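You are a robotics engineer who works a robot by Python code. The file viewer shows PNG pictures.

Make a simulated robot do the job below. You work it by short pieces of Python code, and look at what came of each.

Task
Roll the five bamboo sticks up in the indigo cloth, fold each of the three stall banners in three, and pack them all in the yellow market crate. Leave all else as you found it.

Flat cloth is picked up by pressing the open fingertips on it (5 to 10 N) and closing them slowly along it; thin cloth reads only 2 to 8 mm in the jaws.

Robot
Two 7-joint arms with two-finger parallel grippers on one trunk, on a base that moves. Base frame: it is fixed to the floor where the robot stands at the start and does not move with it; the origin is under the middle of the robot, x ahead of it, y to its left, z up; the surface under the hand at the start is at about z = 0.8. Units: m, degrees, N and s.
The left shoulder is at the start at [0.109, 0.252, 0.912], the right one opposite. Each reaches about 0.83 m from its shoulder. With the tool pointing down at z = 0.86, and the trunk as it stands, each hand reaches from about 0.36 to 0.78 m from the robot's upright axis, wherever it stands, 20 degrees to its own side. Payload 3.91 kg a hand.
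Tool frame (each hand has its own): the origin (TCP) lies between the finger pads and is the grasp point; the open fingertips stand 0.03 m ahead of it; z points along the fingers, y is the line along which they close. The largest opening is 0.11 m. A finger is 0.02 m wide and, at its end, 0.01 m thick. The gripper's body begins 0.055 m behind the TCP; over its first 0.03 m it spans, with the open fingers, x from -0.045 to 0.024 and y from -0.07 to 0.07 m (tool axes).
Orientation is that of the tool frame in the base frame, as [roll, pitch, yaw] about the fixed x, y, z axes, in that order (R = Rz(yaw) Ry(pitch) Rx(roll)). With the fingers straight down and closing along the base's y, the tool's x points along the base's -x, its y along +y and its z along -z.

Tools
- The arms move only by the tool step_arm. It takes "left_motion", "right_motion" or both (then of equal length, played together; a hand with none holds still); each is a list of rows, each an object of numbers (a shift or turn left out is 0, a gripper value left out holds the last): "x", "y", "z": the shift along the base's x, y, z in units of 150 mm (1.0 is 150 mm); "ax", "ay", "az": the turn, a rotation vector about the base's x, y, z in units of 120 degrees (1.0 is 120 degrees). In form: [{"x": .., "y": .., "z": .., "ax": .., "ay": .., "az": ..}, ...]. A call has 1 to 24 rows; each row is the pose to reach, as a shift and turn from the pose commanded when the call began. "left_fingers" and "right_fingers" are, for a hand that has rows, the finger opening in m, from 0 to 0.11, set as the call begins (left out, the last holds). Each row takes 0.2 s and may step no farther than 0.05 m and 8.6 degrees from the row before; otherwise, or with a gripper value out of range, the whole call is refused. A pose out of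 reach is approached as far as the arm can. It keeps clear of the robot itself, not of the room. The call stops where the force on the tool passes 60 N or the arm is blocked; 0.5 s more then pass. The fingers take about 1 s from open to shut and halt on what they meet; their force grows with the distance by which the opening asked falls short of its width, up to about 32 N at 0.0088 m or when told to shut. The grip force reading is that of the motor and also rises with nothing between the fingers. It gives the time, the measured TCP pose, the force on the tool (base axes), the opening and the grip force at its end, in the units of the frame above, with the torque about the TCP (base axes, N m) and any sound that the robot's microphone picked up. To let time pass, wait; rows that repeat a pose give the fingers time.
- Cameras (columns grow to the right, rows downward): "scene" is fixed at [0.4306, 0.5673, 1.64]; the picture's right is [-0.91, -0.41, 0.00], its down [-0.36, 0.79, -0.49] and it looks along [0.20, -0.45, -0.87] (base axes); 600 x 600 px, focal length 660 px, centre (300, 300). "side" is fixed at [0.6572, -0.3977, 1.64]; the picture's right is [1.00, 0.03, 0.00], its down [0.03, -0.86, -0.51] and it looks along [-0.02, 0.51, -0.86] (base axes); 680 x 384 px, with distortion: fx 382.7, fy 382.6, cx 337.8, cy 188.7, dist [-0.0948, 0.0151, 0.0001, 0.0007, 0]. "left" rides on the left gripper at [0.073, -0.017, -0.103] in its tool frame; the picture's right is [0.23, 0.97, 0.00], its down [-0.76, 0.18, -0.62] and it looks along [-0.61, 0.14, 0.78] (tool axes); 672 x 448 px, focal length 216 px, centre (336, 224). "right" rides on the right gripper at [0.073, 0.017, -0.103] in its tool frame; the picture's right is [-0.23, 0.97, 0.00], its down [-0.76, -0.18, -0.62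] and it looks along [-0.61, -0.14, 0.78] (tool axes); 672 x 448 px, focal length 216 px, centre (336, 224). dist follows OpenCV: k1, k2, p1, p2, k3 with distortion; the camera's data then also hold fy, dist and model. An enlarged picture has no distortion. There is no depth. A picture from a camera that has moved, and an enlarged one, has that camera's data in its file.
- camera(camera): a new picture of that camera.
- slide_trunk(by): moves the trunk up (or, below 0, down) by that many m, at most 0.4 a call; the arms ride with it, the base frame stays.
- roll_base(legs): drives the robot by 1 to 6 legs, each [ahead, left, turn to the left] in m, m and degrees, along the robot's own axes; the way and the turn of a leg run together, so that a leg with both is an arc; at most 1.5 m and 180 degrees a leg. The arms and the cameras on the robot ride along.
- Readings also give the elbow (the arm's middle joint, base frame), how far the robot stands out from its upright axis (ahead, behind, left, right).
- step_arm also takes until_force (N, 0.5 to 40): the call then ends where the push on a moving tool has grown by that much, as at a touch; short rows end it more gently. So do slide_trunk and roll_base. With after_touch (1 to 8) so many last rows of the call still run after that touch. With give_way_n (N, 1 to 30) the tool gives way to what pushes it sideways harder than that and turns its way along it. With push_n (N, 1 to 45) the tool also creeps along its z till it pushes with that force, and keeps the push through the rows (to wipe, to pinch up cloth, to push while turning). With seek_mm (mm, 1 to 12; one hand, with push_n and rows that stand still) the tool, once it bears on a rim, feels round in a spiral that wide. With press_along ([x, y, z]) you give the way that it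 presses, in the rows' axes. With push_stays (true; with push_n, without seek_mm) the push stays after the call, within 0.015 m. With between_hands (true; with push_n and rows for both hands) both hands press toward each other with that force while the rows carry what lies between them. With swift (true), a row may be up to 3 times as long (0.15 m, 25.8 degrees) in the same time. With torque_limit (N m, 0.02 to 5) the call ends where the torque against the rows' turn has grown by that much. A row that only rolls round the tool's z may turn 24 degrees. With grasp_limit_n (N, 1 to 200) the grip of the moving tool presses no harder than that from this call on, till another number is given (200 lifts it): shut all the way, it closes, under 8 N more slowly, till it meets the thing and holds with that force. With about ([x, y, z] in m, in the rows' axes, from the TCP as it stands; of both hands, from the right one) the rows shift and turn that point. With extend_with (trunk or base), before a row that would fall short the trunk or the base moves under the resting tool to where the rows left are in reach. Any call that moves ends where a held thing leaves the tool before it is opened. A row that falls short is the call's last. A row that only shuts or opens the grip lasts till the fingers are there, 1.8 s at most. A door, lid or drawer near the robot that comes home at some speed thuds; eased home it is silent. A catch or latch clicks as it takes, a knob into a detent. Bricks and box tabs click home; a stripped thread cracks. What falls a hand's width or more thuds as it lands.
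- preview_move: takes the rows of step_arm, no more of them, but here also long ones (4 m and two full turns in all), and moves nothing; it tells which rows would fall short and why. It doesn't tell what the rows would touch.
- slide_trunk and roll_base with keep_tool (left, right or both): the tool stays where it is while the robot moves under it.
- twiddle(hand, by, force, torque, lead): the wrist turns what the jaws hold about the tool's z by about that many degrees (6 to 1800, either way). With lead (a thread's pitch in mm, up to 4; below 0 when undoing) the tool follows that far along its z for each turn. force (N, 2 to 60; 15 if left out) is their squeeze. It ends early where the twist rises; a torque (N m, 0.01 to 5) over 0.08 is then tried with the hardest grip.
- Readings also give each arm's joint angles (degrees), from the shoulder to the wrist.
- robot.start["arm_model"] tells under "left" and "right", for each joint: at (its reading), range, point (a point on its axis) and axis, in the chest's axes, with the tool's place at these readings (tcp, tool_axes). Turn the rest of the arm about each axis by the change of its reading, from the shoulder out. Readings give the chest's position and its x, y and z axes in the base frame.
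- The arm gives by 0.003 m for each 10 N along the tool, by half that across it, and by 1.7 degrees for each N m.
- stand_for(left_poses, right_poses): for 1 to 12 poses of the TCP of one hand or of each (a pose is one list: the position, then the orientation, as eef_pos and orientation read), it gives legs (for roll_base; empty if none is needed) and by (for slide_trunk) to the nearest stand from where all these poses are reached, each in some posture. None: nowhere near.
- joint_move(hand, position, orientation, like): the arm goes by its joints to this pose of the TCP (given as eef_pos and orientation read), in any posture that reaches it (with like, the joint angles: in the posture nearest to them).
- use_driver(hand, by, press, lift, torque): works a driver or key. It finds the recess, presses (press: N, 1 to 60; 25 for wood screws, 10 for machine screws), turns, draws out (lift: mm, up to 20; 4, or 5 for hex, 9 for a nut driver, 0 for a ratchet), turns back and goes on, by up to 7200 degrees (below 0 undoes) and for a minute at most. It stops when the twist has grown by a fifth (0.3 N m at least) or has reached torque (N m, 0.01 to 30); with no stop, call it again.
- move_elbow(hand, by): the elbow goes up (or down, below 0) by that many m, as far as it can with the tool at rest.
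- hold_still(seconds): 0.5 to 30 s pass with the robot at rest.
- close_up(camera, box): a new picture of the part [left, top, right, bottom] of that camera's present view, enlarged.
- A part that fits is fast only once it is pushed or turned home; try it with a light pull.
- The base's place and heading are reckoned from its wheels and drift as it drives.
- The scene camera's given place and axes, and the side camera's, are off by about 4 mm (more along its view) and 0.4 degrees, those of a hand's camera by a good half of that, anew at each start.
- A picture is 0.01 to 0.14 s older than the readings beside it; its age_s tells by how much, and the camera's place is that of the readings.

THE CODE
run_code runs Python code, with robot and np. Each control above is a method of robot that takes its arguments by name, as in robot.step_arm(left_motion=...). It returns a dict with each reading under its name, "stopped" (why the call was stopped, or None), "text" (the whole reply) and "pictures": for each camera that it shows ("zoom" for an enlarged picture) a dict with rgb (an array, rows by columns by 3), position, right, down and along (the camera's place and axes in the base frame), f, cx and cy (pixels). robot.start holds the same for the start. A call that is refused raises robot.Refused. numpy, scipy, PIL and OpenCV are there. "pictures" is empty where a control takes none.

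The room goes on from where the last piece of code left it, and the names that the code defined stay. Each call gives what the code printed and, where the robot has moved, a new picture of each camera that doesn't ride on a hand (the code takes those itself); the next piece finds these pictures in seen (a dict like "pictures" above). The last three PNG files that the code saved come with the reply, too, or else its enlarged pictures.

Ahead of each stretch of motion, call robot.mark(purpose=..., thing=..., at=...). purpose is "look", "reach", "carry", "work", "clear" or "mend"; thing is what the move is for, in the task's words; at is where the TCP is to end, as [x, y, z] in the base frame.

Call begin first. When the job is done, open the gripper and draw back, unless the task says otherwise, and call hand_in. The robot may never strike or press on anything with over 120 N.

Request:
begin()

```text
The code runs in /workdir/runs/start0.
t: 0.0
left_eef_pos: [0.4475, 0.4016, 1.0091]
left_orientation: [-180.0, 0.2, 179.7]
left_force: [0.0, 0.0, 0.0]
left_wrist_torque: [0.0, 0.0, 0.0]
left_gripper_width: 0.1101
left_grip_force: 0.1
left_joint angles: [29.5, 125.6, 35.2, 97.4, 128.3, -103.0, 26.3]
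left_elbow: [0.173, 0.5129, 1.1108]
right_eef_pos: [0.496, -0.0886, 0.9799]
right_orientation: [179.9, 0.3, -179.6]
right_force: [0.0, 0.0, 0.0]
right_wrist_torque: [0.0, 0.0, 0.0]
right_gripper_width: 0.1101
right_grip_force: 0.0
right_joint angles: [160.2, 23.8, -84.3, 90.8, -61.9, 105.9, -107.9]
right_elbow: [0.3829, -0.3589, 1.071]
trunk travel left (down, up): [-0.173, 0.341]
robot x, y, heading: [0.0038, 0.0005, 0.0]
stands out: [0.54, 0.32, 0.59, 0.43]
chest position: [0.0934, 0.0, 0.925]
chest axes: [[0.7599, 0.0, -0.6501], [0.0, 1.0, 0.0], [0.6501, 0.0, 0.7599]]
at 0 s; pictures: scene, side
```

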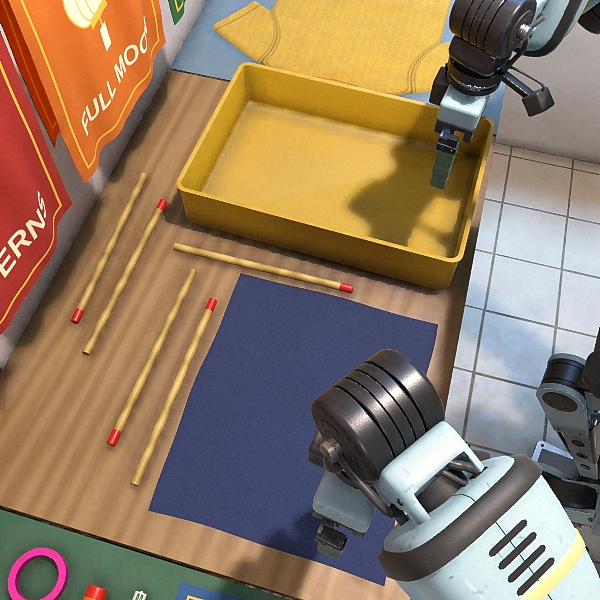

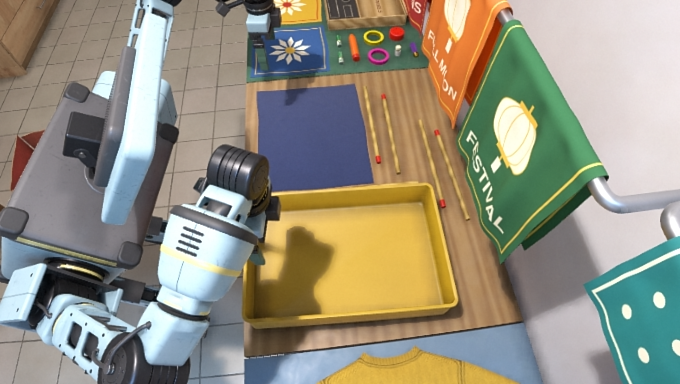

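```python
from PIL import Image
import json
print(robot.start.keys())
print(robot.start['text'])
print(robot.start['arm_model'])
P={}
for c in ['scene','side','left','right']:
    r=robot.camera(camera=c)
    P[c]=r['pictures'][c]
    print(c,{k:v for k,v in P[c].items() if k!='rgb'})
def save(p,name,s=1):
    im=Image.fromarray(np.asarray(p['rgb']).astype(np.uint8))
    if s!=1: im=im.resize((int(im.width*s),int(im.height*s)),Image.LANCZOS)
    im.save(name)
save(P['left'],'left.png',1.5);save(P['right'],'right.png',1.5);save(P['side'],'side.png',2)
```

```text
dict_keys(['stopped', 'text', 't', 'left_eef_pos', 'left_orientation', 'left_force', 'left_wrist_torque', 'left_gripper_width', 'left_grip_force', 'left_joint angles', 'left_elbow', 'right_eef_pos', 'right_orientation', 'right_force', 'right_wrist_torque', 'right_gripper_width', 'right_grip_force', 'right_joint angles', 'right_elbow', 'trunk travel left (down, up)', 'robot x, y, heading', 'stands out', 'chest position', 'chest axes', 'pictures', 'arm_model'])
t: 0.0
left_eef_pos: [0.4475, 0.4016, 1.0091]
left_orientation: [-180.0, 0.2, 179.7]
left_force: [0.0, 0.0, 0.0]
left_wrist_torque: [0.0, 0.0, 0.0]
left_gripper_width: 0.1101
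left_grip_force: 0.1
left_joint angles: [29.5, 125.6, 35.2, 97.4, 128.3, -103.0, 26.3]
left_elbow: [0.173, 0.5129, 1.1108]
right_eef_pos: [0.496, -0.0886, 0.9799]
right_orientation: [179.9, 0.3, -179.6]
right_force: [0.0, 0.0, 0.0]
right_wrist_torque: [0.0, 0.0, 0.0]
right_gripper_width: 0.1101
right_grip_force: 0.0
right_joint angles: [160.2, 23.8, -84.3, 90.8, -61.9, 105.9, -107.9]
right_elbow: [0.3829, -0.3589, 1.071]
trunk travel left (down, up): [-0.173, 0.341]
robot x, y, heading: [0.0038, 0.0005, 0.0]
stands out: [0.54, 0.32, 0.59, 0.43]
chest position: [0.0934, 0.0, 0.925]
chest axes: [[0.7599, 0.0, -0.6501], [0.0, 1.0, 0.0], [0.6501, 0.0, 0.7599]]
{'left': {'at': [29.52, 125.6, 35.16, 97.35, 128.31, -102.98, 26.34], 'range': [[-66.0, 170.0], [-23.0, 147.0], [-147.0, 147.0], [2.0, 144.0], [-164.0, 164.0], [-115.0, 115.0], [-172.0, 172.0]], 'point': [[0.02, 0.182, 0.0], [0.02, 0.252, 0.0], [-0.0086, 0.3332, 0.0506], [-0.061, 0.5126, 0.1929], [-0.0172, 0.4926, 0.2837], [0.0901, 0.4014, 0.438], [0.126, 0.4014, 0.3964]], 'axis': [[0.0, -1.0, 0.0], [0.8702, 0.0, 0.4927], [0.2868, -0.8131, -0.5065], [0.8286, 0.4759, -0.2948], [-0.5135, 0.4365, -0.7388], [-0.3388, -0.8941, -0.2928], [-0.6528, -0.0007, 0.7575]], 'slides': [False, False, False, False, False, False, False], 'tcp': [0.2141, 0.4015, 0.2941], 'tool_axes': [[-0.7575, 0.0045, -0.6528], [0.003, 1.0, 0.0035], [0.6528, 0.0007, -0.7575]]}, 'right': {'at': [160.17, 23.76, -84.31, 90.85, -61.86, 105.93, -107.94], 'range': [[-66.0, 170.0], [-23.0, 147.0], [-147.0, 147.0], [2.0, 144.0], [-164.0, 164.0], [-115.0, 115.0], [-172.0, 172.0]], 'point': [[0.02, -0.182, 0.0], [0.02, -0.252, 0.0], [0.051, -0.2922, 0.086], [0.1246, -0.3588, 0.2988], [0.1377, -0.2804, 0.364], [0.1457, -0.0889, 0.4471], [0.1816, -0.0888, 0.4055]],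 'axis': [[0.0, -1.0, 0.0], [0.9407, 0.0, -0.3392], [0.3104, -0.403, 0.8609], [-0.9496, -0.0907, 0.3], [0.0382, 0.9166, 0.3981], [-0.7222, 0.3007, -0.6229], [0.6536, 0.0021, -0.7568]], 'slides': [False, False, False, False, False, False, False], 'tcp': [0.2699, -0.0885, 0.3034], 'tool_axes': [[-0.7568, -0.0078, -0.6536], [-0.0072, 1.0, -0.0035], [0.6536, 0.0021, -0.7568]]}}
scene {'position': array([0.4306, 0.5673, 1.64  ]), 'right': array([-0.9115, -0.4112,  0.    ]), 'down': array([-0.3577,  0.7928, -0.4934]), 'along': array([ 0.2029, -0.4497, -0.8698]), 'f': 660.5, 'cx': 300.0, 'cy': 300.0, 'age_s': 0.056}
side {'position': array([ 0.6572, -0.3977,  1.64  ]), 'right': array([0.9995, 0.0319, 0.    ]), 'down': array([ 0.0275, -0.859 , -0.5112]), 'along': array([-0.0163,  0.511 , -0.8595]), 'f': 382.7, 'cx': 337.8, 'cy': 188.7, 'fy': 382.6, 'dist': array([-0.0948,  0.0151,  0.0001,  0.0007,  0.    ]), 'model': 'radial', 'age_s': 0.045}
left {'position': array([0.3744, 0.3858, 1.1113]), 'right': array([-2.235e-01,  9.747e-01, -2.000e-04]), 'down': array([0.7609, 0.1746, 0.625 ]), 'along': array([ 0.6093,  0.1395, -0.7807]), 'f': 216.4, 'cx': 336.0, 'cy': 224.0, 'age_s': 0.029}
right {'position': array([ 0.4217, -0.0729,  1.0827]), 'right': array([0.2187, 0.9758, 0.0026]), 'down': array([ 0.7608, -0.1722,  0.6256]), 'along': array([ 0.611 , -0.135 , -0.7801]), 'f': 216.4, 'cx': 336.0, 'cy': 224.0, 'age_s': 0.052}
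at 0 s; pictures: left.png, right.png, side.png
```

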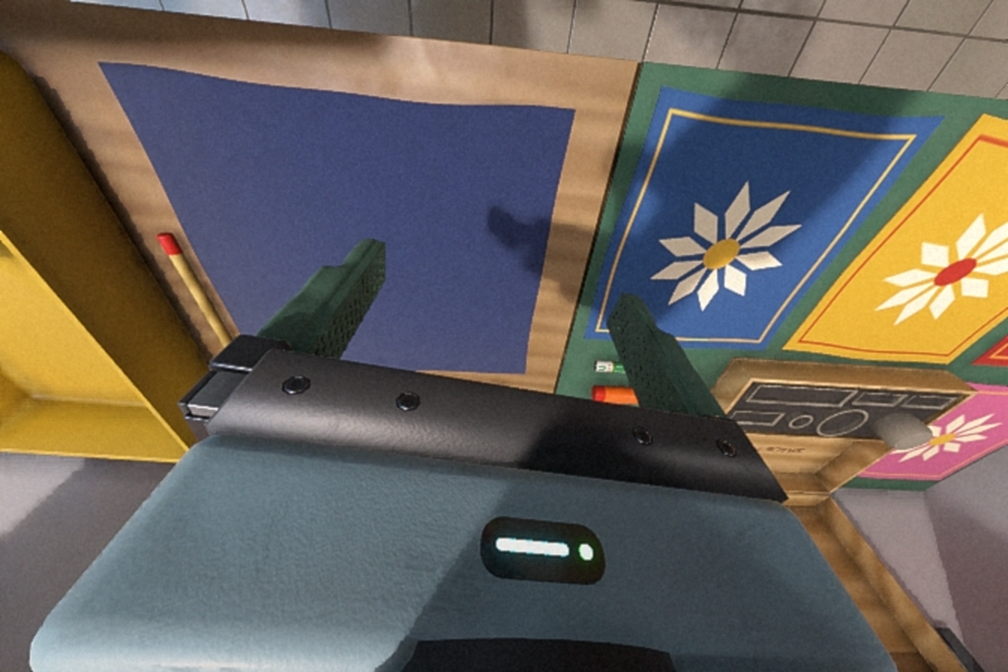

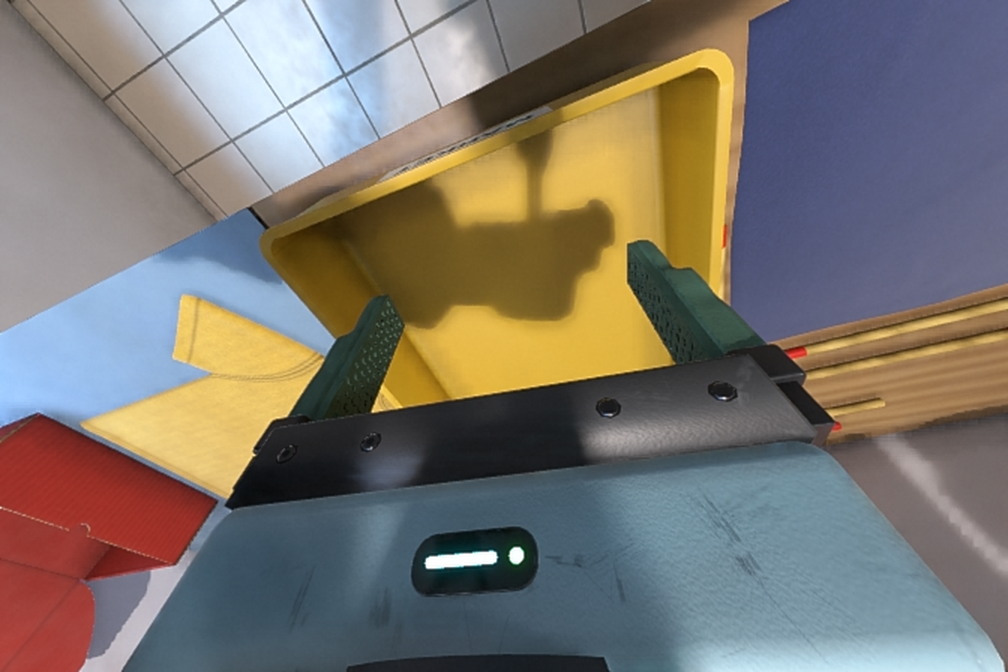

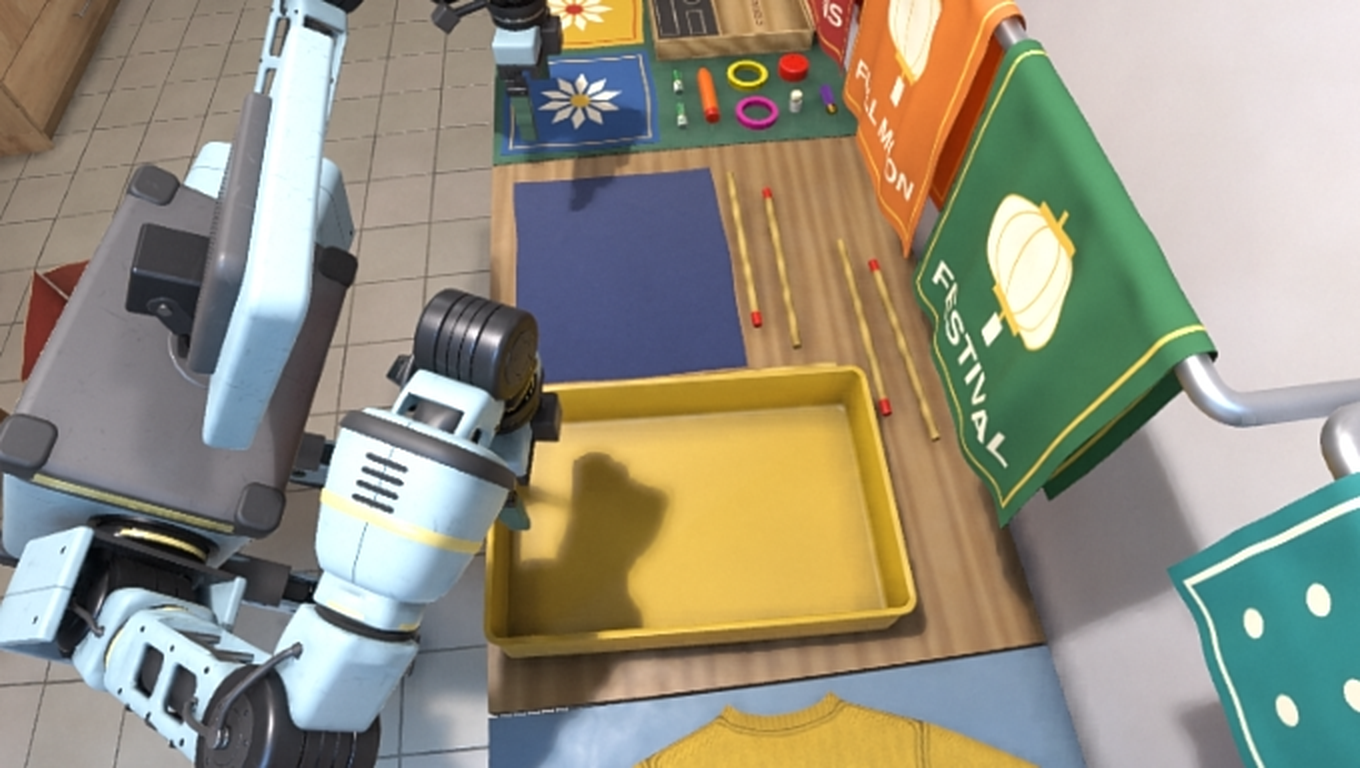

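```python
import cv2
def zoom(cam,box,name=None):
    r=robot.close_up(camera=cam,box=list(box))
    p=r['pictures']['zoom']
    if name: save(p,name)
    return p
z1=zoom('side',[380,0,680,300],'z1.png')
z2=zoom('scene',[0,0,300,350],'z2.png')
z3=zoom('side',[220,0,500,160],'z3.png')
for z in (z1,z2,z3): print(z['rgb'].shape,{k:v for k,v in z.items() if k!='rgb'})
```

```text
(385, 680, 3) {'position': array([ 0.6572, -0.3977,  1.64  ]), 'right': array([0.9995, 0.0319, 0.    ]), 'down': array([ 0.0275, -0.859 , -0.5112]), 'along': array([-0.0163,  0.511 , -0.8595]), 'f': 446.8, 'cx': 227.5, 'cy': 243.4, 'age_s': 0.045}
(600, 600, 3) {'position': array([0.4306, 0.5673, 1.64  ]), 'right': array([-0.9115, -0.4112,  0.    ]), 'down': array([-0.3577,  0.7928, -0.4934]), 'along': array([ 0.2029, -0.4497, -0.8698]), 'f': 1132.3, 'cx': 514.3, 'cy': 514.3, 'age_s': 0.056}
(385, 680, 3) {'position': array([ 0.6572, -0.3977,  1.64  ]), 'right': array([0.9995, 0.0319, 0.    ]), 'down': array([ 0.0275, -0.859 , -0.5112]), 'along': array([-0.0163,  0.511 , -0.8595]), 'f': 877.4, 'cx': 286.2, 'cy': 450.6, 'age_s': 0.045}
at 0 s; pictures: z1.png, z2.png, z3.png
```

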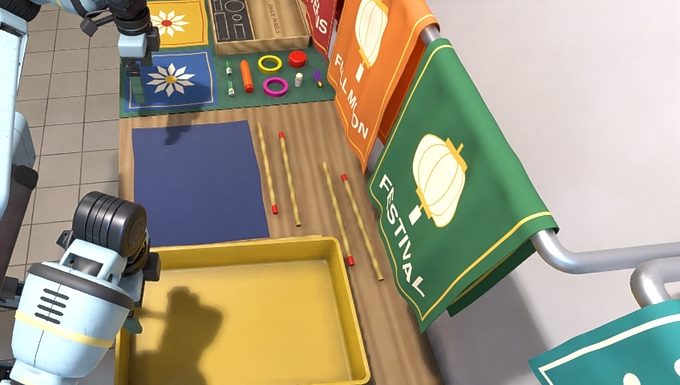

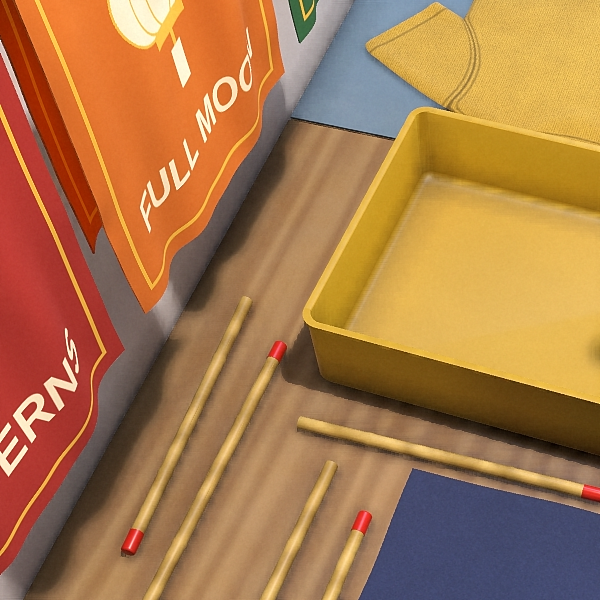

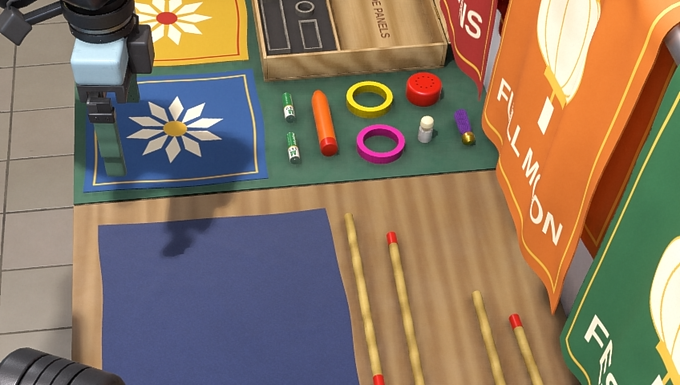

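```python
def ray(p,u,v):
    fx=p['f'];fy=p.get('fy',fx)
    if 'dist' in p and p['dist'] is not None:
        K=np.array([[fx,0,p['cx']],[0,fy,p['cy']],[0,0,1.]])
        xy=cv2.undistortPoints(np.array([[[u,v]]],float),K,np.array(p['dist'],float))[0,0]
    else: xy=[(u-p['cx'])/fx,(v-p['cy'])/fy]
    d=np.array(p['along'])+xy[0]*np.array(p['right'])+xy[1]*np.array(p['down'])
    return np.array(p['position'],float),d/np.linalg.norm(d)
def onz(p,u,v,z):
    o,d=ray(p,u,v); return o+d*(z-o[2])/d[2]
def onx(p,u,v,x):
    o,d=ray(p,u,v); return o+d*(x-o[0])/d[0]
def ony(p,u,v,y):
    o,d=ray(p,u,v); return o+d*(y-o[1])/d[1]
def tri(*obs):
    A=np.zeros((3,3));b=np.zeros(3);R=[]
    for p,u,v in obs:
        o,d=ray(p,u,v);M=np.eye(3)-np.outer(d,d);A+=M;b+=M@o;R.append((o,M))
    X=np.linalg.solve(A,b)
    return X,[round(float(np.linalg.norm(M@(X-o))),4) for o,M in R]
def proj(p,X):
    X=np.asarray(X,float)-p['position']
    x=X@p['right']/(X@p['along']);y=X@p['down']/(X@p['along'])
    if 'dist' in p and p['dist'] is not None:
        k1,k2,p1,p2,k3=p['dist'];r2=x*x+y*y;k=1+k1*r2+k2*r2*r2+k3*r2**3
        x,y=x*k+2*p1*x*y+p2*(r2+2*x*x),y*k+p1*(r2+2*y*y)+2*p2*x*y
    return np.array([p['cx']+p['f']*x,p['cy']+p.get('fy',p['f'])*y])
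np.set_printoptions(precision=4,suppress=True,linewidth=150)
S=P['scene'];D=P['side']
pts={'cloth far-left':((149,511),(710/2,168/2)),
'stickA plain':((135,484),(731/2,172/2)),'stickA red':((212,300),(757/2,325/2)),
'stickB red':((113,443),(767/2,189/2)),'stickB plain':((194,270),(797/2,346/2)),
'stickC plain':((86,353),(840/2,240/2)),'stickC red':((163,201),(886/2,414/2)),
'stickD red':((76,321),(873/2,261/2)),'stickD plain':((144,174),(936/2,439/2)),
'crate far left':((179,186),(863/2,367/2)),'crate far right':((245,64),(914/2,608/2)),
'orange corner R':((166,41),(906/2,257/2)),'orange L':((86,182),(843/2,97/2))}
for k,(a,b) in pts.items(): print(k,*tri((S,*a),(D,*b)))
for k,a in {'c1':(149,511),'c2':(241,274),'c3':(438,324),'c4':(385,584),'E plain':(174,246),'E red':(353,289),'tabledge':(474,250),'tabledge2':(448,420),'tabL':(0,508),'tabL2':(300,592),'tabR':(170,70)}.items(): print(k,onz(S,*a,0.8))
for k,a in {'c1':(710,168),'c4':(514,183),'tabL':(494,166),'tabL2':(856,135),'tabR':(489,716),'tabR2':(1046,644)}.items(): print(k,onz(D,a[0]/2,a[1]/2,0.8))
```

```text
cloth far-left [0.679  0.4835 0.7932] [0.0035, 0.0035]
stickA plain [0.7097 0.4635 0.8047] [0.0045, 0.0045]
stickA red [0.7456 0.186  0.7997] [0.0016, 0.0016]
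stickB red [0.7634 0.4297 0.8046] [0.0045, 0.0045]
stickB plain [0.7955 0.1523 0.8017] [0.0032, 0.0032]
stickC plain [0.8664 0.3349 0.8032] [0.0034, 0.0034]
stickC red [0.9039 0.0566 0.7989] [0.0022, 0.0022]
stickD red [0.9093 0.2979 0.8024] [0.0045, 0.0045]
stickD plain [0.9608 0.0219 0.8007] [0.0034, 0.0034]
crate far left [0.8552 0.0723 0.8806] [0.0062, 0.0062]
crate far right [ 0.885  -0.2049  0.8742] [0.0048, 0.0048]
orange corner R [0.8439 0.0422 1.1166] [0.0037, 0.0037]
orange L [0.8097 0.2594 1.1149] [0.0012, 0.0012]
c1 [0.6734 0.4836 0.8   ]
c2 [0.7254 0.1285 0.8   ]
c3 [0.4301 0.0877 0.8   ]
c4 [0.3776 0.4417 0.8   ]
E plain [0.8418 0.1257 0.8   ]
E red [0.5629 0.0838 0.8   ]
tabledge [ 0.4204 -0.0563  0.8   ]
tabledge2 [0.3725 0.219  0.8   ]
tabL [0.8438 0.5564 0.8   ]
tabL2 [0.4652 0.4907 0.8   ]
tabR [ 1.0406 -0.2087  0.8   ]
c1 [0.6821 0.4782 0.8   ]
c4 [0.3841 0.4384 0.8   ]
tabL [0.3472 0.4744 0.8   ]
tabL2 [0.9155 0.5627 0.8   ]
tabR [ 0.4618 -0.3105  0.8   ]
tabR2 [ 1.0544 -0.2227  0.8   ]
at 0 s; pictures: none, as the robot has not moved
```

```python
TH=np.radians(8.2)
U=np.array([np.cos(TH),np.sin(TH),0]);V=np.array([-np.sin(TH),np.cos(TH),0]);Z=np.array([0,0,1.])
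RT=np.c_[U,V,Z]
def T(X): return np.asarray(X)@RT
def B(x): return RT@np.asarray(x,float)
def onu(p,u,v,uu):
    o,d=ray(p,u,v); return o+d*(uu-o@U)/(d@U)
def onv(p,u,v,vv):
    o,d=ray(p,u,v); return o+d*(vv-o@V)/(d@V)
for k,(a,b) in pts.items(): print(k,T(tri((S,*a),(D,*b))[0]))
for k,a in {'c1':(149,511),'c2':(241,274),'c3':(438,324),'c4':(385,584),'E plain':(174,246),'E red':(353,289),'tabledge':(474,250),'tabledge2':(448,420),'tabL':(0,508),'tabL2':(300,592),'tabR':(170,70)}.items(): print(k,T(onz(S,*a,0.8)))
for uu in (0.83,0.84,0.85,0.86,0.87):
  print(uu)
  for k,a in {'green near bottom':(1002,525),'green far bottom':(917,297),'green top near':(1215,350),'green top far':(1030,42),'rail':(1192,368),'orange top near':(1020,10),'green back corner':(1047,497),'orange near bottom':(906,257)}.items(): print('  ',k,T(onu(D,a[0]/2,a[1]/2,uu)))
z1=zoom('side',[440,100,680,290],'z1.png')
z2=zoom('side',[380,0,580,150],'z2.png')
z3=zoom('scene',[0,0,220,220],'z3.png')
```

```text
cloth far-left [0.741  0.3818 0.7932]
stickA plain [0.7686 0.3575 0.8047]
stickA red [0.7645 0.0777 0.7997]
stickB red [0.8169 0.3164 0.8046]
stickB plain [0.8091 0.0373 0.8017]
stickC plain [0.9053 0.2079 0.8032]
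stickC red [ 0.9027 -0.0729  0.7989]
stickD red [0.9425 0.1652 0.8024]
stickD plain [ 0.9541 -0.1153  0.8007]
crate far left [ 0.8568 -0.0504  0.8806]
crate far right [ 0.8467 -0.329   0.8742]
orange corner R [ 0.8413 -0.0786  1.1166]
orange L [0.8384 0.1413 1.1149]
c1 [0.7355 0.3826 0.8   ]
c2 [0.7363 0.0238 0.8   ]
c3 [0.4382 0.0255 0.8   ]
c4 [0.4368 0.3834 0.8   ]
E plain [0.8511 0.0043 0.8   ]
E red [0.5691 0.0027 0.8   ]
tabledge [ 0.408  -0.1157  0.8   ]
tabledge2 [0.4    0.1636 0.8   ]
tabL [0.9145 0.4304 0.8   ]
tabL2 [0.5304 0.4193 0.8   ]
tabR [ 1.0002 -0.355   0.8   ]
0.83
   green near bottom [ 0.83   -0.3409  1.1578]
   green far bottom [ 0.83   -0.1402  1.1439]
   green top near [ 0.83   -0.3511  1.3901]
   green top far [ 0.83   -0.1426  1.384 ]
   rail [ 0.83   -0.3499  1.3741]
   orange top near [ 0.83   -0.1213  1.3899]
   green back corner [ 0.83   -0.3479  1.2246]
   orange near bottom [ 0.83   -0.1021  1.1487]
0.84
   green near bottom [ 0.84   -0.3347  1.1374]
   green far bottom [ 0.84   -0.1255  1.1229]
   green top near [ 0.84   -0.3453  1.3795]
   green top far [ 0.84   -0.128   1.3732]
   rail [ 0.84   -0.3441  1.3628]
   orange top near [ 0.84   -0.1058  1.3794]
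   green back corner [ 0.84   -0.3419  1.207 ]
   orange near bottom [ 0.84   -0.0858  1.1279]
0.85
   green near bottom [ 0.85   -0.3285  1.117 ]
   green far bottom [ 0.85   -0.1108  1.1019]
   green top near [ 0.85   -0.3395  1.3689]
   green top far [ 0.85   -0.1134  1.3624]
   rail [ 0.85   -0.3383  1.3516]
   orange top near [ 0.85   -0.0903  1.3688]
   green back corner [ 0.85   -0.336   1.1895]
   orange near bottom [ 0.85   -0.0695  1.1071]
0.86
   green near bottom [ 0.86   -0.3223  1.0965]
   green far bottom [ 0.86   -0.0961  1.0809]
   green top near [ 0.86   -0.3338  1.3584]
   green top far [ 0.86   -0.0988  1.3515]
   rail [ 0.86   -0.3324  1.3403]
   orange top near [ 0.86   -0.0748  1.3582]
   green back corner [ 0.86   -0.3301  1.1719]
   orange near bottom [ 0.86   -0.0532  1.0863]
0.87
   green near bottom [ 0.87   -0.3161  1.0761]
   green far bottom [ 0.87   -0.0814  1.0599]
   green top near [ 0.87   -0.328   1.3478]
   green top far [ 0.87   -0.0842  1.3407]
   rail [ 0.87   -0.3266  1.3291]
   orange top near [ 0.87   -0.0593  1.3476]
   green back corner [ 0.87   -0.3242  1.1543]
   orange near bottom [ 0.87   -0.0369  1.0655]
at 0 s; pictures: z1.png, z2.png, z3.png
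```

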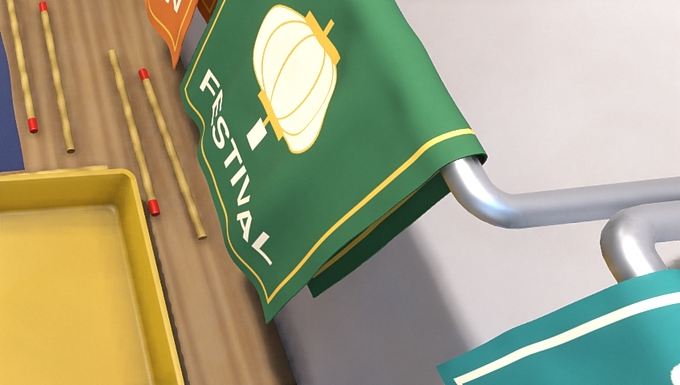

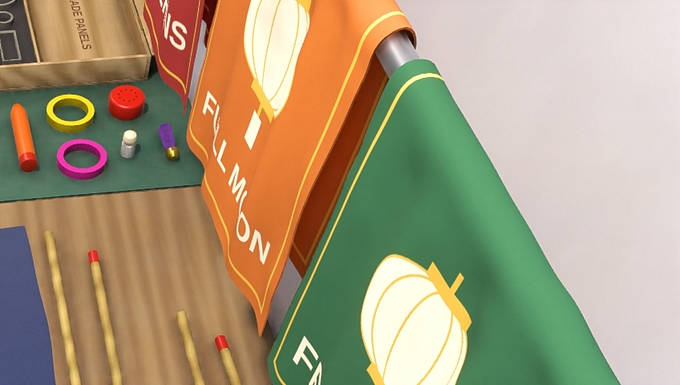

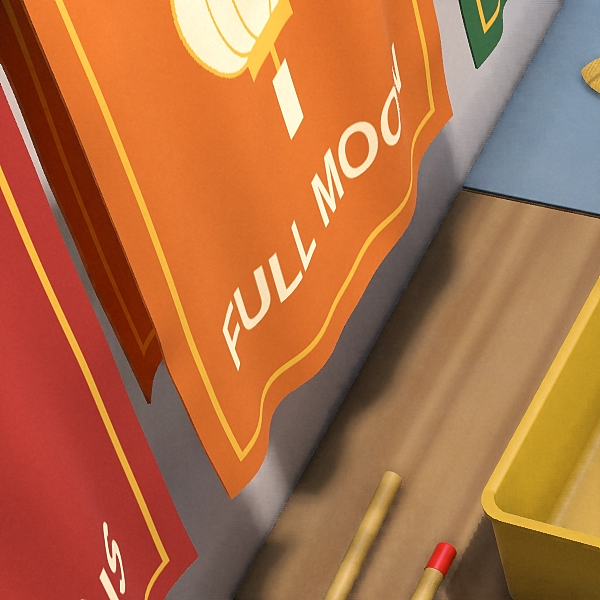

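```python
z1=zoom('scene',[400,300,600,600],'z1.png')
z2=zoom('side',[0,40,280,260],'z2.png')
z3=zoom('side',[220,160,480,345],'z3.png')
print([m for m in dir(robot) if not m.startswith('_')])
```

```text
['Refused', 'start']
at 0 s; pictures: z1.png, z2.png, z3.png
```

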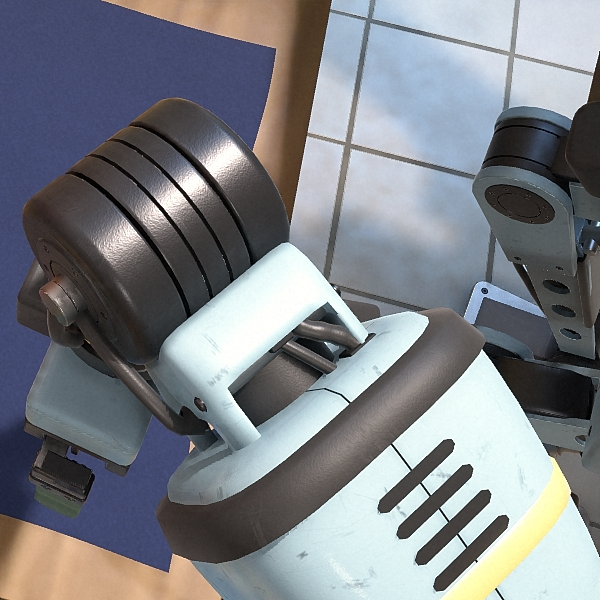

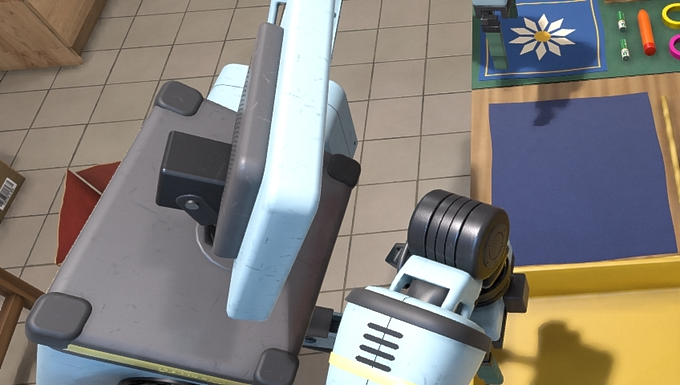

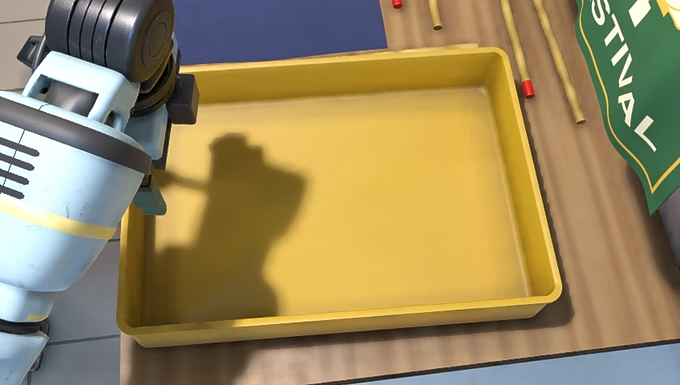

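```python
for z in (0.1,0.2,0.3): print('basebit',z,onz(z1,400,305,z),onz(z1,480,285,z))
print('knee',ony(z1,522,200,0.03),ony(z1,475,180,0.03))
for k,a in {'nl':(178,66),'fl':(505,48),'fr':(563,298),'nr':(117,333)}.items(): print('rim side',k,T(onz(z3,*a,0.88)))
for k,a in {'fl':(488,87),'fr':(532,298),'nr':(140,345)}.items(): print('floor side',k,T(onz(z3,*a,0.803)))
for k,a in {'fl':(176,187),'fr':(243,61),'nr':(497,119),'nl':(461,264)}.items(): print('rim scene',k,T(onz(S,*a,0.88)))
from scipy.spatial.transform import Rotation as Ro
def rpy(R): return Ro.from_matrix(R).as_euler('xyz',degrees=True)
def Rm(o): return Ro.from_euler('xyz',o,degrees=True).as_matrix()
R0=np.array([[-1,0,0],[0,1,0],[0,0,-1.]])
def Rt(yaw=0,tu=0,tv=0):
    # tool down, yaw in table frame; tu: tip leans toward +u ; tv: tip leans toward +v
    return RT@Ro.from_euler('y',-tu,degrees=True).as_matrix()@Ro.from_euler('x',tv,degrees=True).as_matrix()@Ro.from_euler('z',yaw,degrees=True).as_matrix()@R0
def pose(p,R): return [float(x) for x in np.r_[B(p),rpy(R)]]
r=robot.stand_for(left_poses=[pose([0.767,0.217,0.83],Rt(-90)),pose([0.813,0.177,0.83],Rt(-90)),pose([0.5,0.3,0.83],Rt(-90))],right_poses=[pose([0.904,0.067,0.83],Rt(90)),pose([0.948,0.025,0.83],Rt(90)),pose([0.5,0.1,0.83],Rt(90))])
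print(r['text'])
```

```text
basebit 0.1 [ 0.1869 -0.0451  0.1   ] [ 0.1065 -0.108   0.1   ]
basebit 0.2 [ 0.2027 -0.0053  0.2   ] [ 0.1275 -0.0641  0.2   ]
basebit 0.3 [0.2185 0.0345 0.3   ] [ 0.1486 -0.0203  0.3   ]
knee [0.1998 0.03   0.6089] [0.2401 0.03   0.6115]
rim side nl [ 0.4894 -0.0304  0.88  ]
rim side fl [ 0.8635 -0.0481  0.88  ]
rim side fr [ 0.8524 -0.3311  0.88  ]
rim side nr [ 0.426  -0.3161  0.88  ]
floor side fl [ 0.8568 -0.0563  0.803 ]
floor side fr [ 0.8459 -0.3116  0.803 ]
floor side nr [ 0.4328 -0.3134  0.803 ]
rim scene fl [ 0.8538 -0.0467  0.88  ]
rim scene fr [ 0.8444 -0.3273  0.88  ]
rim scene nr [ 0.4204 -0.3128  0.88  ]
rim scene nl [ 0.431  -0.0293  0.88  ]
legs: [[0.3, 0.0, 0.0], [0.0, 0.0, 30.0]]
by: 0.2
at 0 s; pictures: scene, side
```

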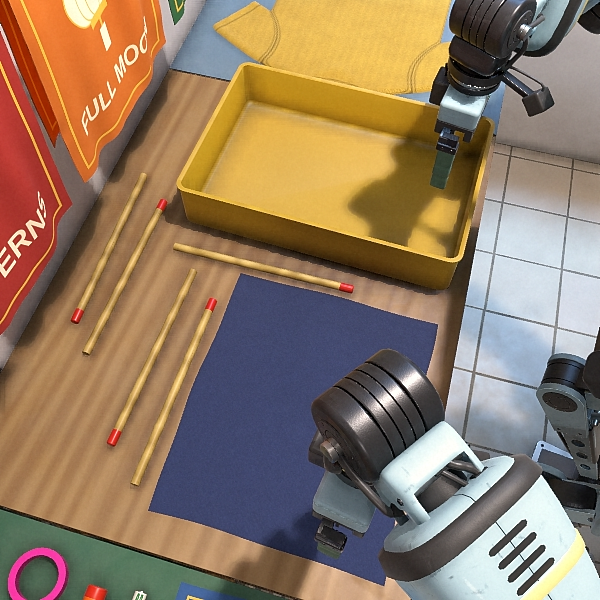

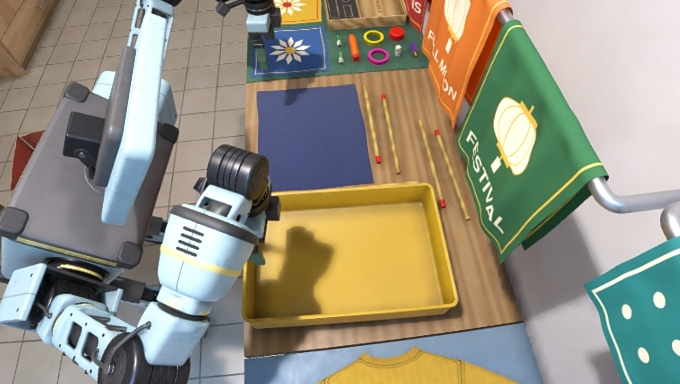

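```python
from PIL import ImageDraw
def overlay(p,lines,name,s=1.5,pts=()):
    im=Image.fromarray(np.asarray(p['rgb']).astype(np.uint8));im=im.resize((int(im.width*s),int(im.height*s)),Image.LANCZOS);d=ImageDraw.Draw(im)
    for a,b,c in lines:
        q=[tuple(proj(p,np.array(a)+(np.array(b)-np.array(a))*t)*s) for t in np.linspace(0,1,12)]
        d.line(q,fill=c,width=1)
    for a,c in pts:
        x,y=proj(p,a)*s; d.ellipse([x-3,y-3,x+3,y+3],outline=c)
    im.save(name)
L=[]
for x in np.arange(-0.3,0.31,0.1): L.append(([x,-0.3,0.0],[x,0.3,0.0],'red' if abs(x)>1e-3 else 'yellow'))
for y in np.arange(-0.3,0.31,0.1): L.append(([-0.3,y,0.0],[0.3,y,0.0],'red' if abs(y)>1e-3 else 'yellow'))
zz=zoom('scene',[380,280,600,560])
overlay(zz,L,'z1.png')
zz=zoom('side',[0,80,260,384])
overlay(zz,L,'z2.png',2)
zz=zoom('side',[100,150,260,260],'z3.png')
```

```text
at 0 s; pictures: z1.png, z2.png, z3.png
```

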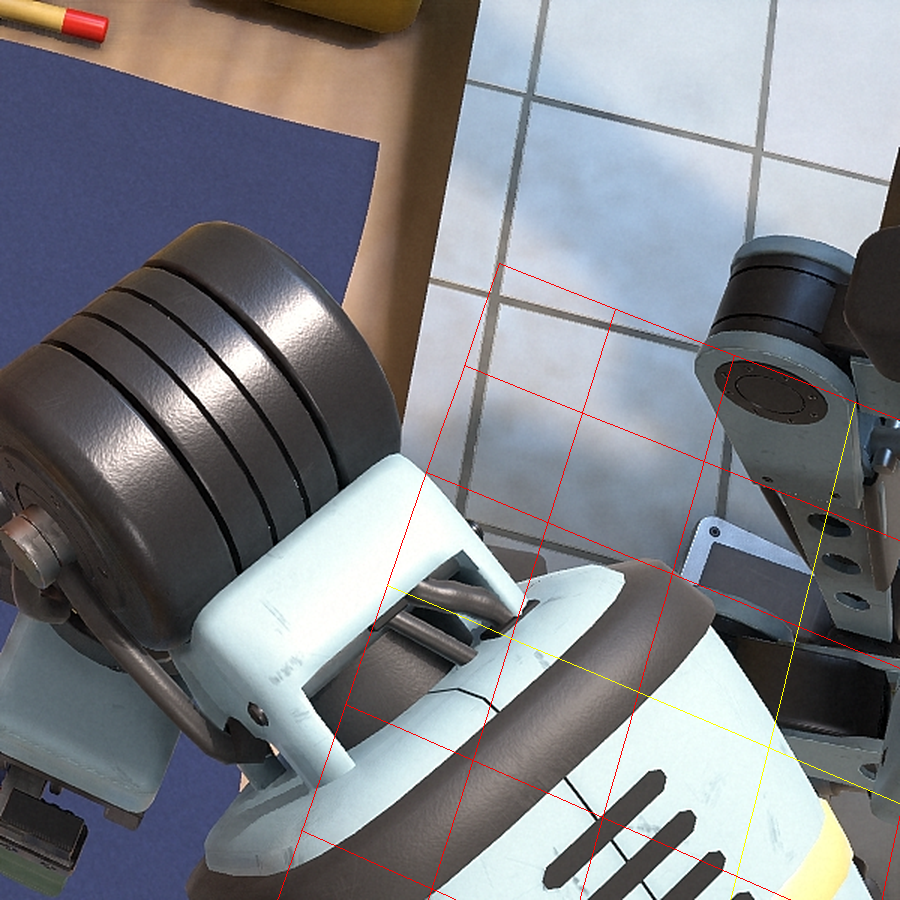

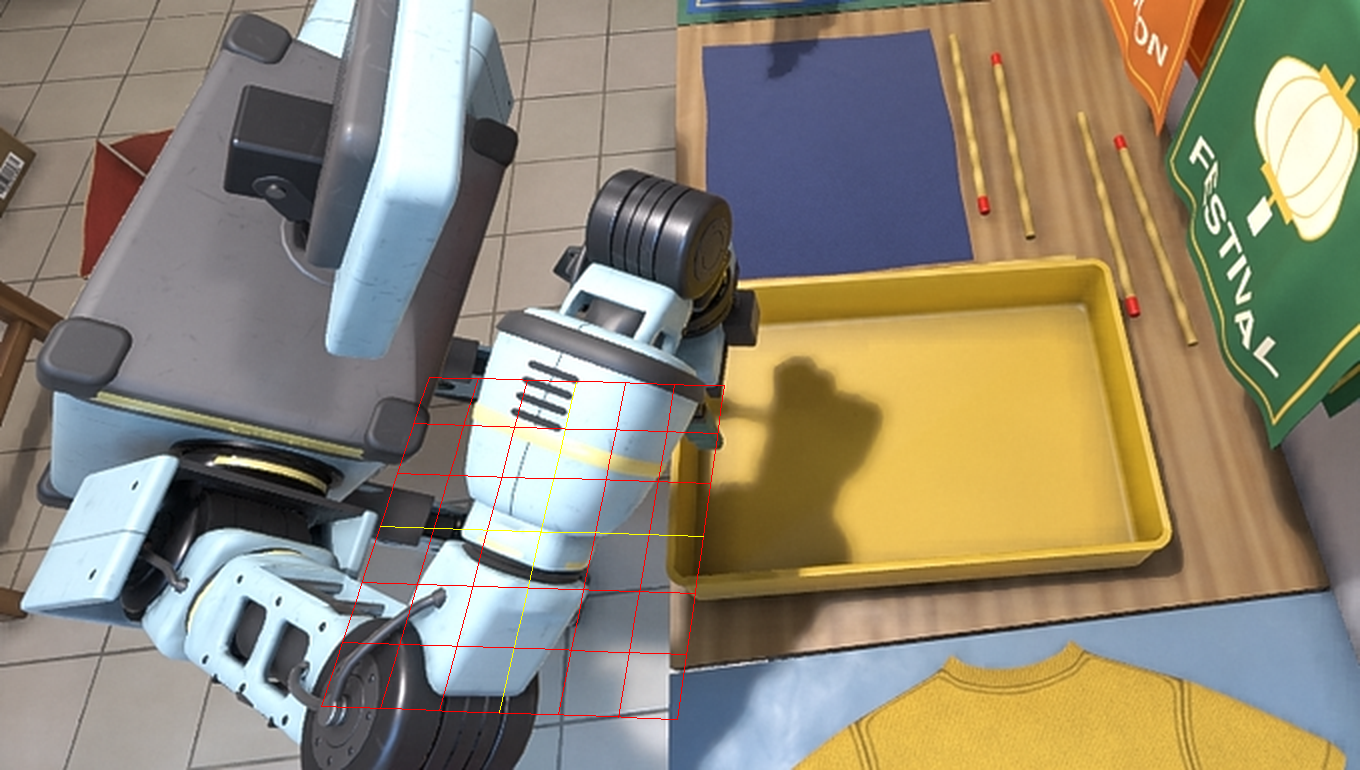

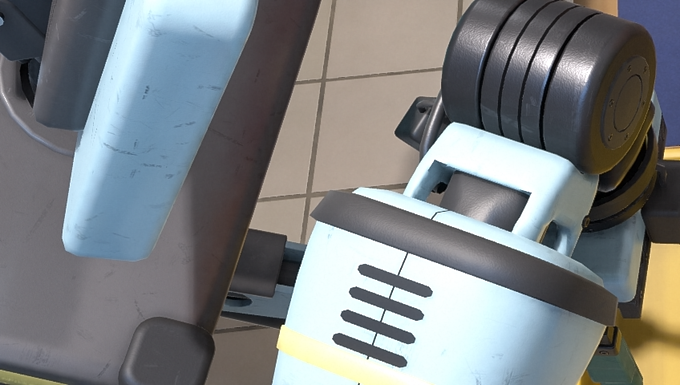

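```python
L=[]
for x in np.arange(0.2,0.51,0.1): L.append(([x,-0.3,0.0],[x,0.3,0.0],'red'))
for y in np.arange(-0.3,0.31,0.1): L.append(([0.2,y,0.0],[0.5,y,0.0],'red' if abs(y)>1e-3 else 'yellow'))
overlay(P['right'],L,'z1.png')
AM=robot.start['arm_model']
def fk(hand,q,full=False):
    m=AM[hand];R=np.eye(3);t=np.zeros(3);pts=[];axs=[]
    for i in range(7):
        a=np.array(m['axis'][i]);a/=np.linalg.norm(a);p=np.array(m['point'][i])
        pts.append(R@p+t);axs.append(R@a)
        Ri=Ro.from_rotvec(a*np.radians(q[i]-m['at'][i])).as_matrix()
        t=R@(p-Ri@p)+t;R=R@Ri
    TA=np.array(m['tool_axes']).T
    return R@np.array(m['tcp'])+t,R@TA,np.array(pts),np.array(axs)
st=robot.start
CA=np.array(st['chest axes']).T;CP=np.array(st['chest position'])
for h in ('left','right'):
    p,R,pts_,ax=fk(h,st[h+'_joint angles'])
    print(h,CA@p+CP,rpy(CA@R));print(pts_@CA.T+CP)
p,R,pts_,ax=fk('left',[0]*7);print(p,R,pts_,ax,sep='\n')
p,R,pts_,ax=fk('right',[0]*7);print(p,R,pts_,ax,sep='\n')
```

```text
left [0.4472 0.4013 1.0092] [179.924    0.1819 179.6417]
[[0.1086 0.182  0.912 ]
 [0.1086 0.252  0.912 ]
 [0.1198 0.3332 0.969 ]
 [0.1725 0.5126 1.1112]
 [0.2648 0.4925 1.1517]
 [0.4466 0.4011 1.1992]
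 [0.4468 0.4011 1.1442]]
right [ 0.4961 -0.0887  0.9805] [ 179.8121    0.3439 -179.6788]
[[ 0.1086 -0.182   0.912 ]
 [ 0.1086 -0.252   0.912 ]
 [ 0.188  -0.2923  0.9572]
 [ 0.3822 -0.359   1.0712]
 [ 0.4346 -0.2807  1.1123]
 [ 0.4949 -0.0894  1.1705]
 [ 0.4952 -0.0892  1.1155]]
[ 0.02    0.2519 -0.83  ]
[[-1.     -0.     -0.0001]
 [-0.0001  1.     -0.    ]
 [ 0.0001 -0.     -1.    ]]
[[ 0.02    0.182   0.    ]
 [ 0.02    0.252   0.    ]
 [ 0.02    0.252  -0.0999]
 [ 0.05    0.252  -0.3328]
 [ 0.02    0.252  -0.4311]
 [ 0.02    0.2519 -0.64  ]
 [ 0.02    0.2519 -0.695 ]]
[[ 0.     -1.      0.    ]
 [ 1.      0.     -0.    ]
 [ 0.0001  0.      1.    ]
 [-0.0001 -1.      0.0001]
 [-0.      0.      1.    ]
 [-0.     -1.      0.    ]
 [ 0.0001  0.      1.    ]]
[ 0.0201 -0.252  -0.8299]
[[-1.     -0.0001 -0.0001]
 [-0.0001  1.     -0.    ]
 [ 0.0001 -0.0001 -1.    ]]
[[ 0.02   -0.182   0.    ]
 [ 0.02   -0.252   0.    ]
 [ 0.02   -0.252  -0.0999]
 [ 0.05   -0.252  -0.3328]
 [ 0.0199 -0.252  -0.4311]
 [ 0.02   -0.252  -0.64  ]
 [ 0.02   -0.252  -0.6949]]
[[ 0.     -1.      0.    ]
 [-1.      0.     -0.    ]
 [ 0.0001 -0.0001 -1.    ]
 [ 0.0001 -1.      0.0001]
 [ 0.     -0.0001 -1.    ]
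 [ 0.     -1.      0.    ]
 [-0.0001 -0.     -1.    ]]
at 0 s; pictures: z1.png
```

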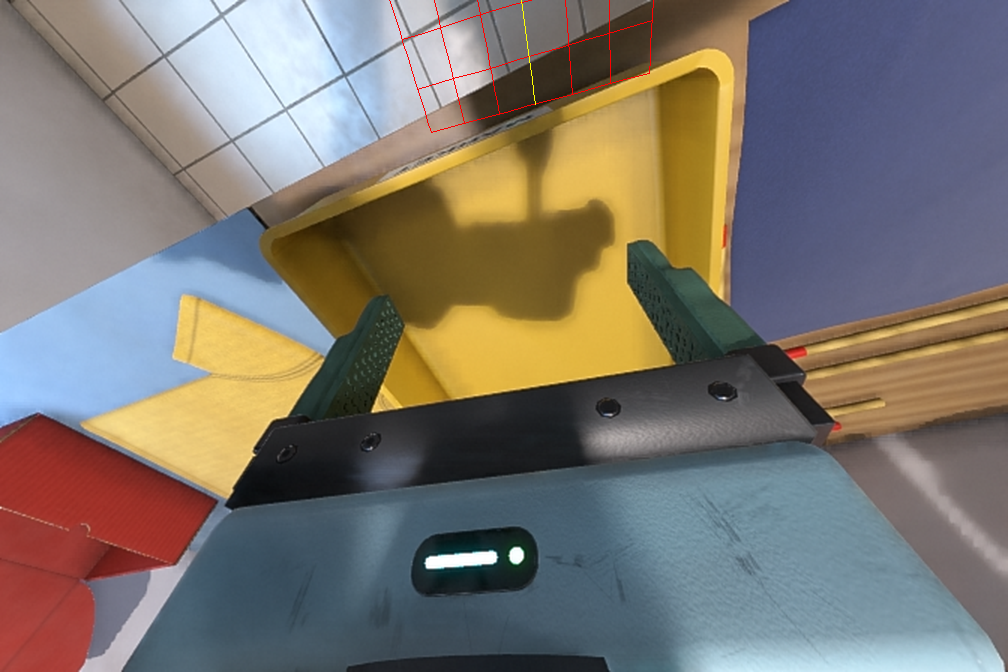

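```python
zk=zoom('scene',[500,330,600,480],'z1.png')
print({k:v for k,v in zk.items() if k!='rgb'})
def sym(p,a,b):
    o,da=ray(p,*a);o,db=ray(p,*b)
    da=da/-da[2];db=db/-db[2]
    s=-2*o[1]/(da[1]+db[1])
    return o+s*da,o+s*db
zk0=zoom('scene',[400,300,600,600])
print(sym(zk0,(520,168),(537,108)))
def ik(hand,p,R,q0,CPx,CAx,iters=80):
    pt=CAx.T@(p-CPx);Rt_=CAx.T@R;q=np.array(q0,float);rg=np.array(AM[hand]['range'])
    for it in range(iters):
        pp,RR,pts,axs=fk(hand,q)
        e=np.r_[pt-pp,0.2*Ro.from_matrix(Rt_@RR.T).as_rotvec()]
        if np.linalg.norm(e)<2e-4: break
        J=np.c_[np.cross(axs,pp-pts),0.2*axs].T
        dq=J.T@np.linalg.solve(J@J.T+1e-4*np.eye(6),e)
        dq*=min(1,0.3/np.abs(dq).max())
        q=np.clip(q+np.degrees(dq),rg[:,0]+1,rg[:,1]-1)
    return q,np.linalg.norm(e)
for h,y in (('left',-90),('left',90),('right',90),('right',-90)):
    q=st[h+'_joint angles'];p0=np.array(st[h+'_eef_pos'])
    for t in np.linspace(0,1,10):
        q,e=ik(h,p0,Rt(y*t),q,CP,CA)
    print(h,y,q,e)
```

```text
{'position': array([0.4306, 0.5673, 1.64  ]), 'right': array([-0.9115, -0.4112,  0.    ]), 'down': array([-0.3577,  0.7928, -0.4934]), 'along': array([ 0.2029, -0.4497, -0.8698]), 'f': 2642.0, 'cx': -600.0, 'cy': -120.0, 'age_s': 0.056}
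(array([0.2183, 0.0289, 0.657 ]), array([ 0.218 , -0.0289,  0.657 ]))
left -90 [  20.7279  120.4312   49.1772   97.2137  123.5497 -109.2027  -50.6105] 0.00015395174721346446
left 90 [ 38.231  138.3771  15.0322  97.1941 139.3065 -92.1966 114.2041] 5.443759102166508e-07
right 90 [ 143.6567   18.3092  -60.8607   88.7057  -73.4322  114.     -171.    ] 0.10752981614393228
right -90 [169.      23.5489 -96.6614  90.5671 -54.6657  98.6603 -30.5437] 0.00017342587787511958
at 0 s; pictures: z1.png
```

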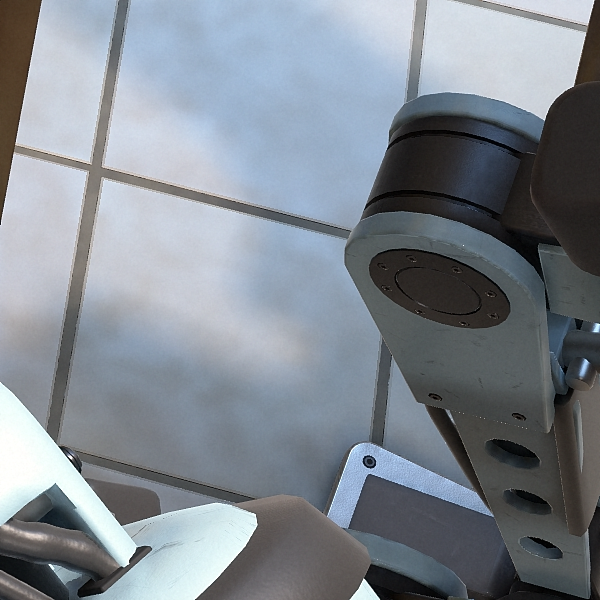

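```python
Lc=dict(P['left']);Rl=Rm(st['left_orientation']);pl=np.array(st['left_eef_pos'])
Lt=dict(Lc);Lt['position']=Rl.T@(Lc['position']-pl)
for k in ('right','down','along'): Lt[k]=Rl.T@Lc[k]
for k,a in {'hl':(215,440),'hr':(790,505),'rl':(265,350),'rr':(787,498),'rr2':(738,420),'fb':(180,403),'far l':(35,645),'far r':(890,665)}.items(): print(k,onx(Lt,a[0]/1.5,a[1]/1.5,0.024),onx(Lt,a[0]/1.5,a[1]/1.5,0.018))
za=zoom('scene',[0,150,240,390],'z1.png')
zb=zoom('side',[400,90,540,260],'z2.png')
zc=zoom('scene',[80,230,360,510],'z3.png')
```

```text
hl [ 0.024  -0.047  -0.0755] [ 0.018  -0.0508 -0.0722]
hr [ 0.024   0.0502 -0.0746] [ 0.018   0.0584 -0.0712]
rl [ 0.024  -0.0503 -0.0568] [ 0.018  -0.0545 -0.0512]
rr [ 0.024   0.0506 -0.0733] [ 0.018   0.0589 -0.0697]
rr2 [ 0.024   0.0517 -0.0551] [ 0.018   0.0601 -0.0492]
fb [ 0.024  -0.0551 -0.0703] [ 0.018  -0.0599 -0.0663]
far l [ 0.024  -0.0482 -0.0969] [ 0.018  -0.0522 -0.0962]
far r [ 0.024   0.049  -0.0958] [ 0.018  0.057 -0.095]
at 0 s; pictures: z1.png, z2.png, z3.png
```

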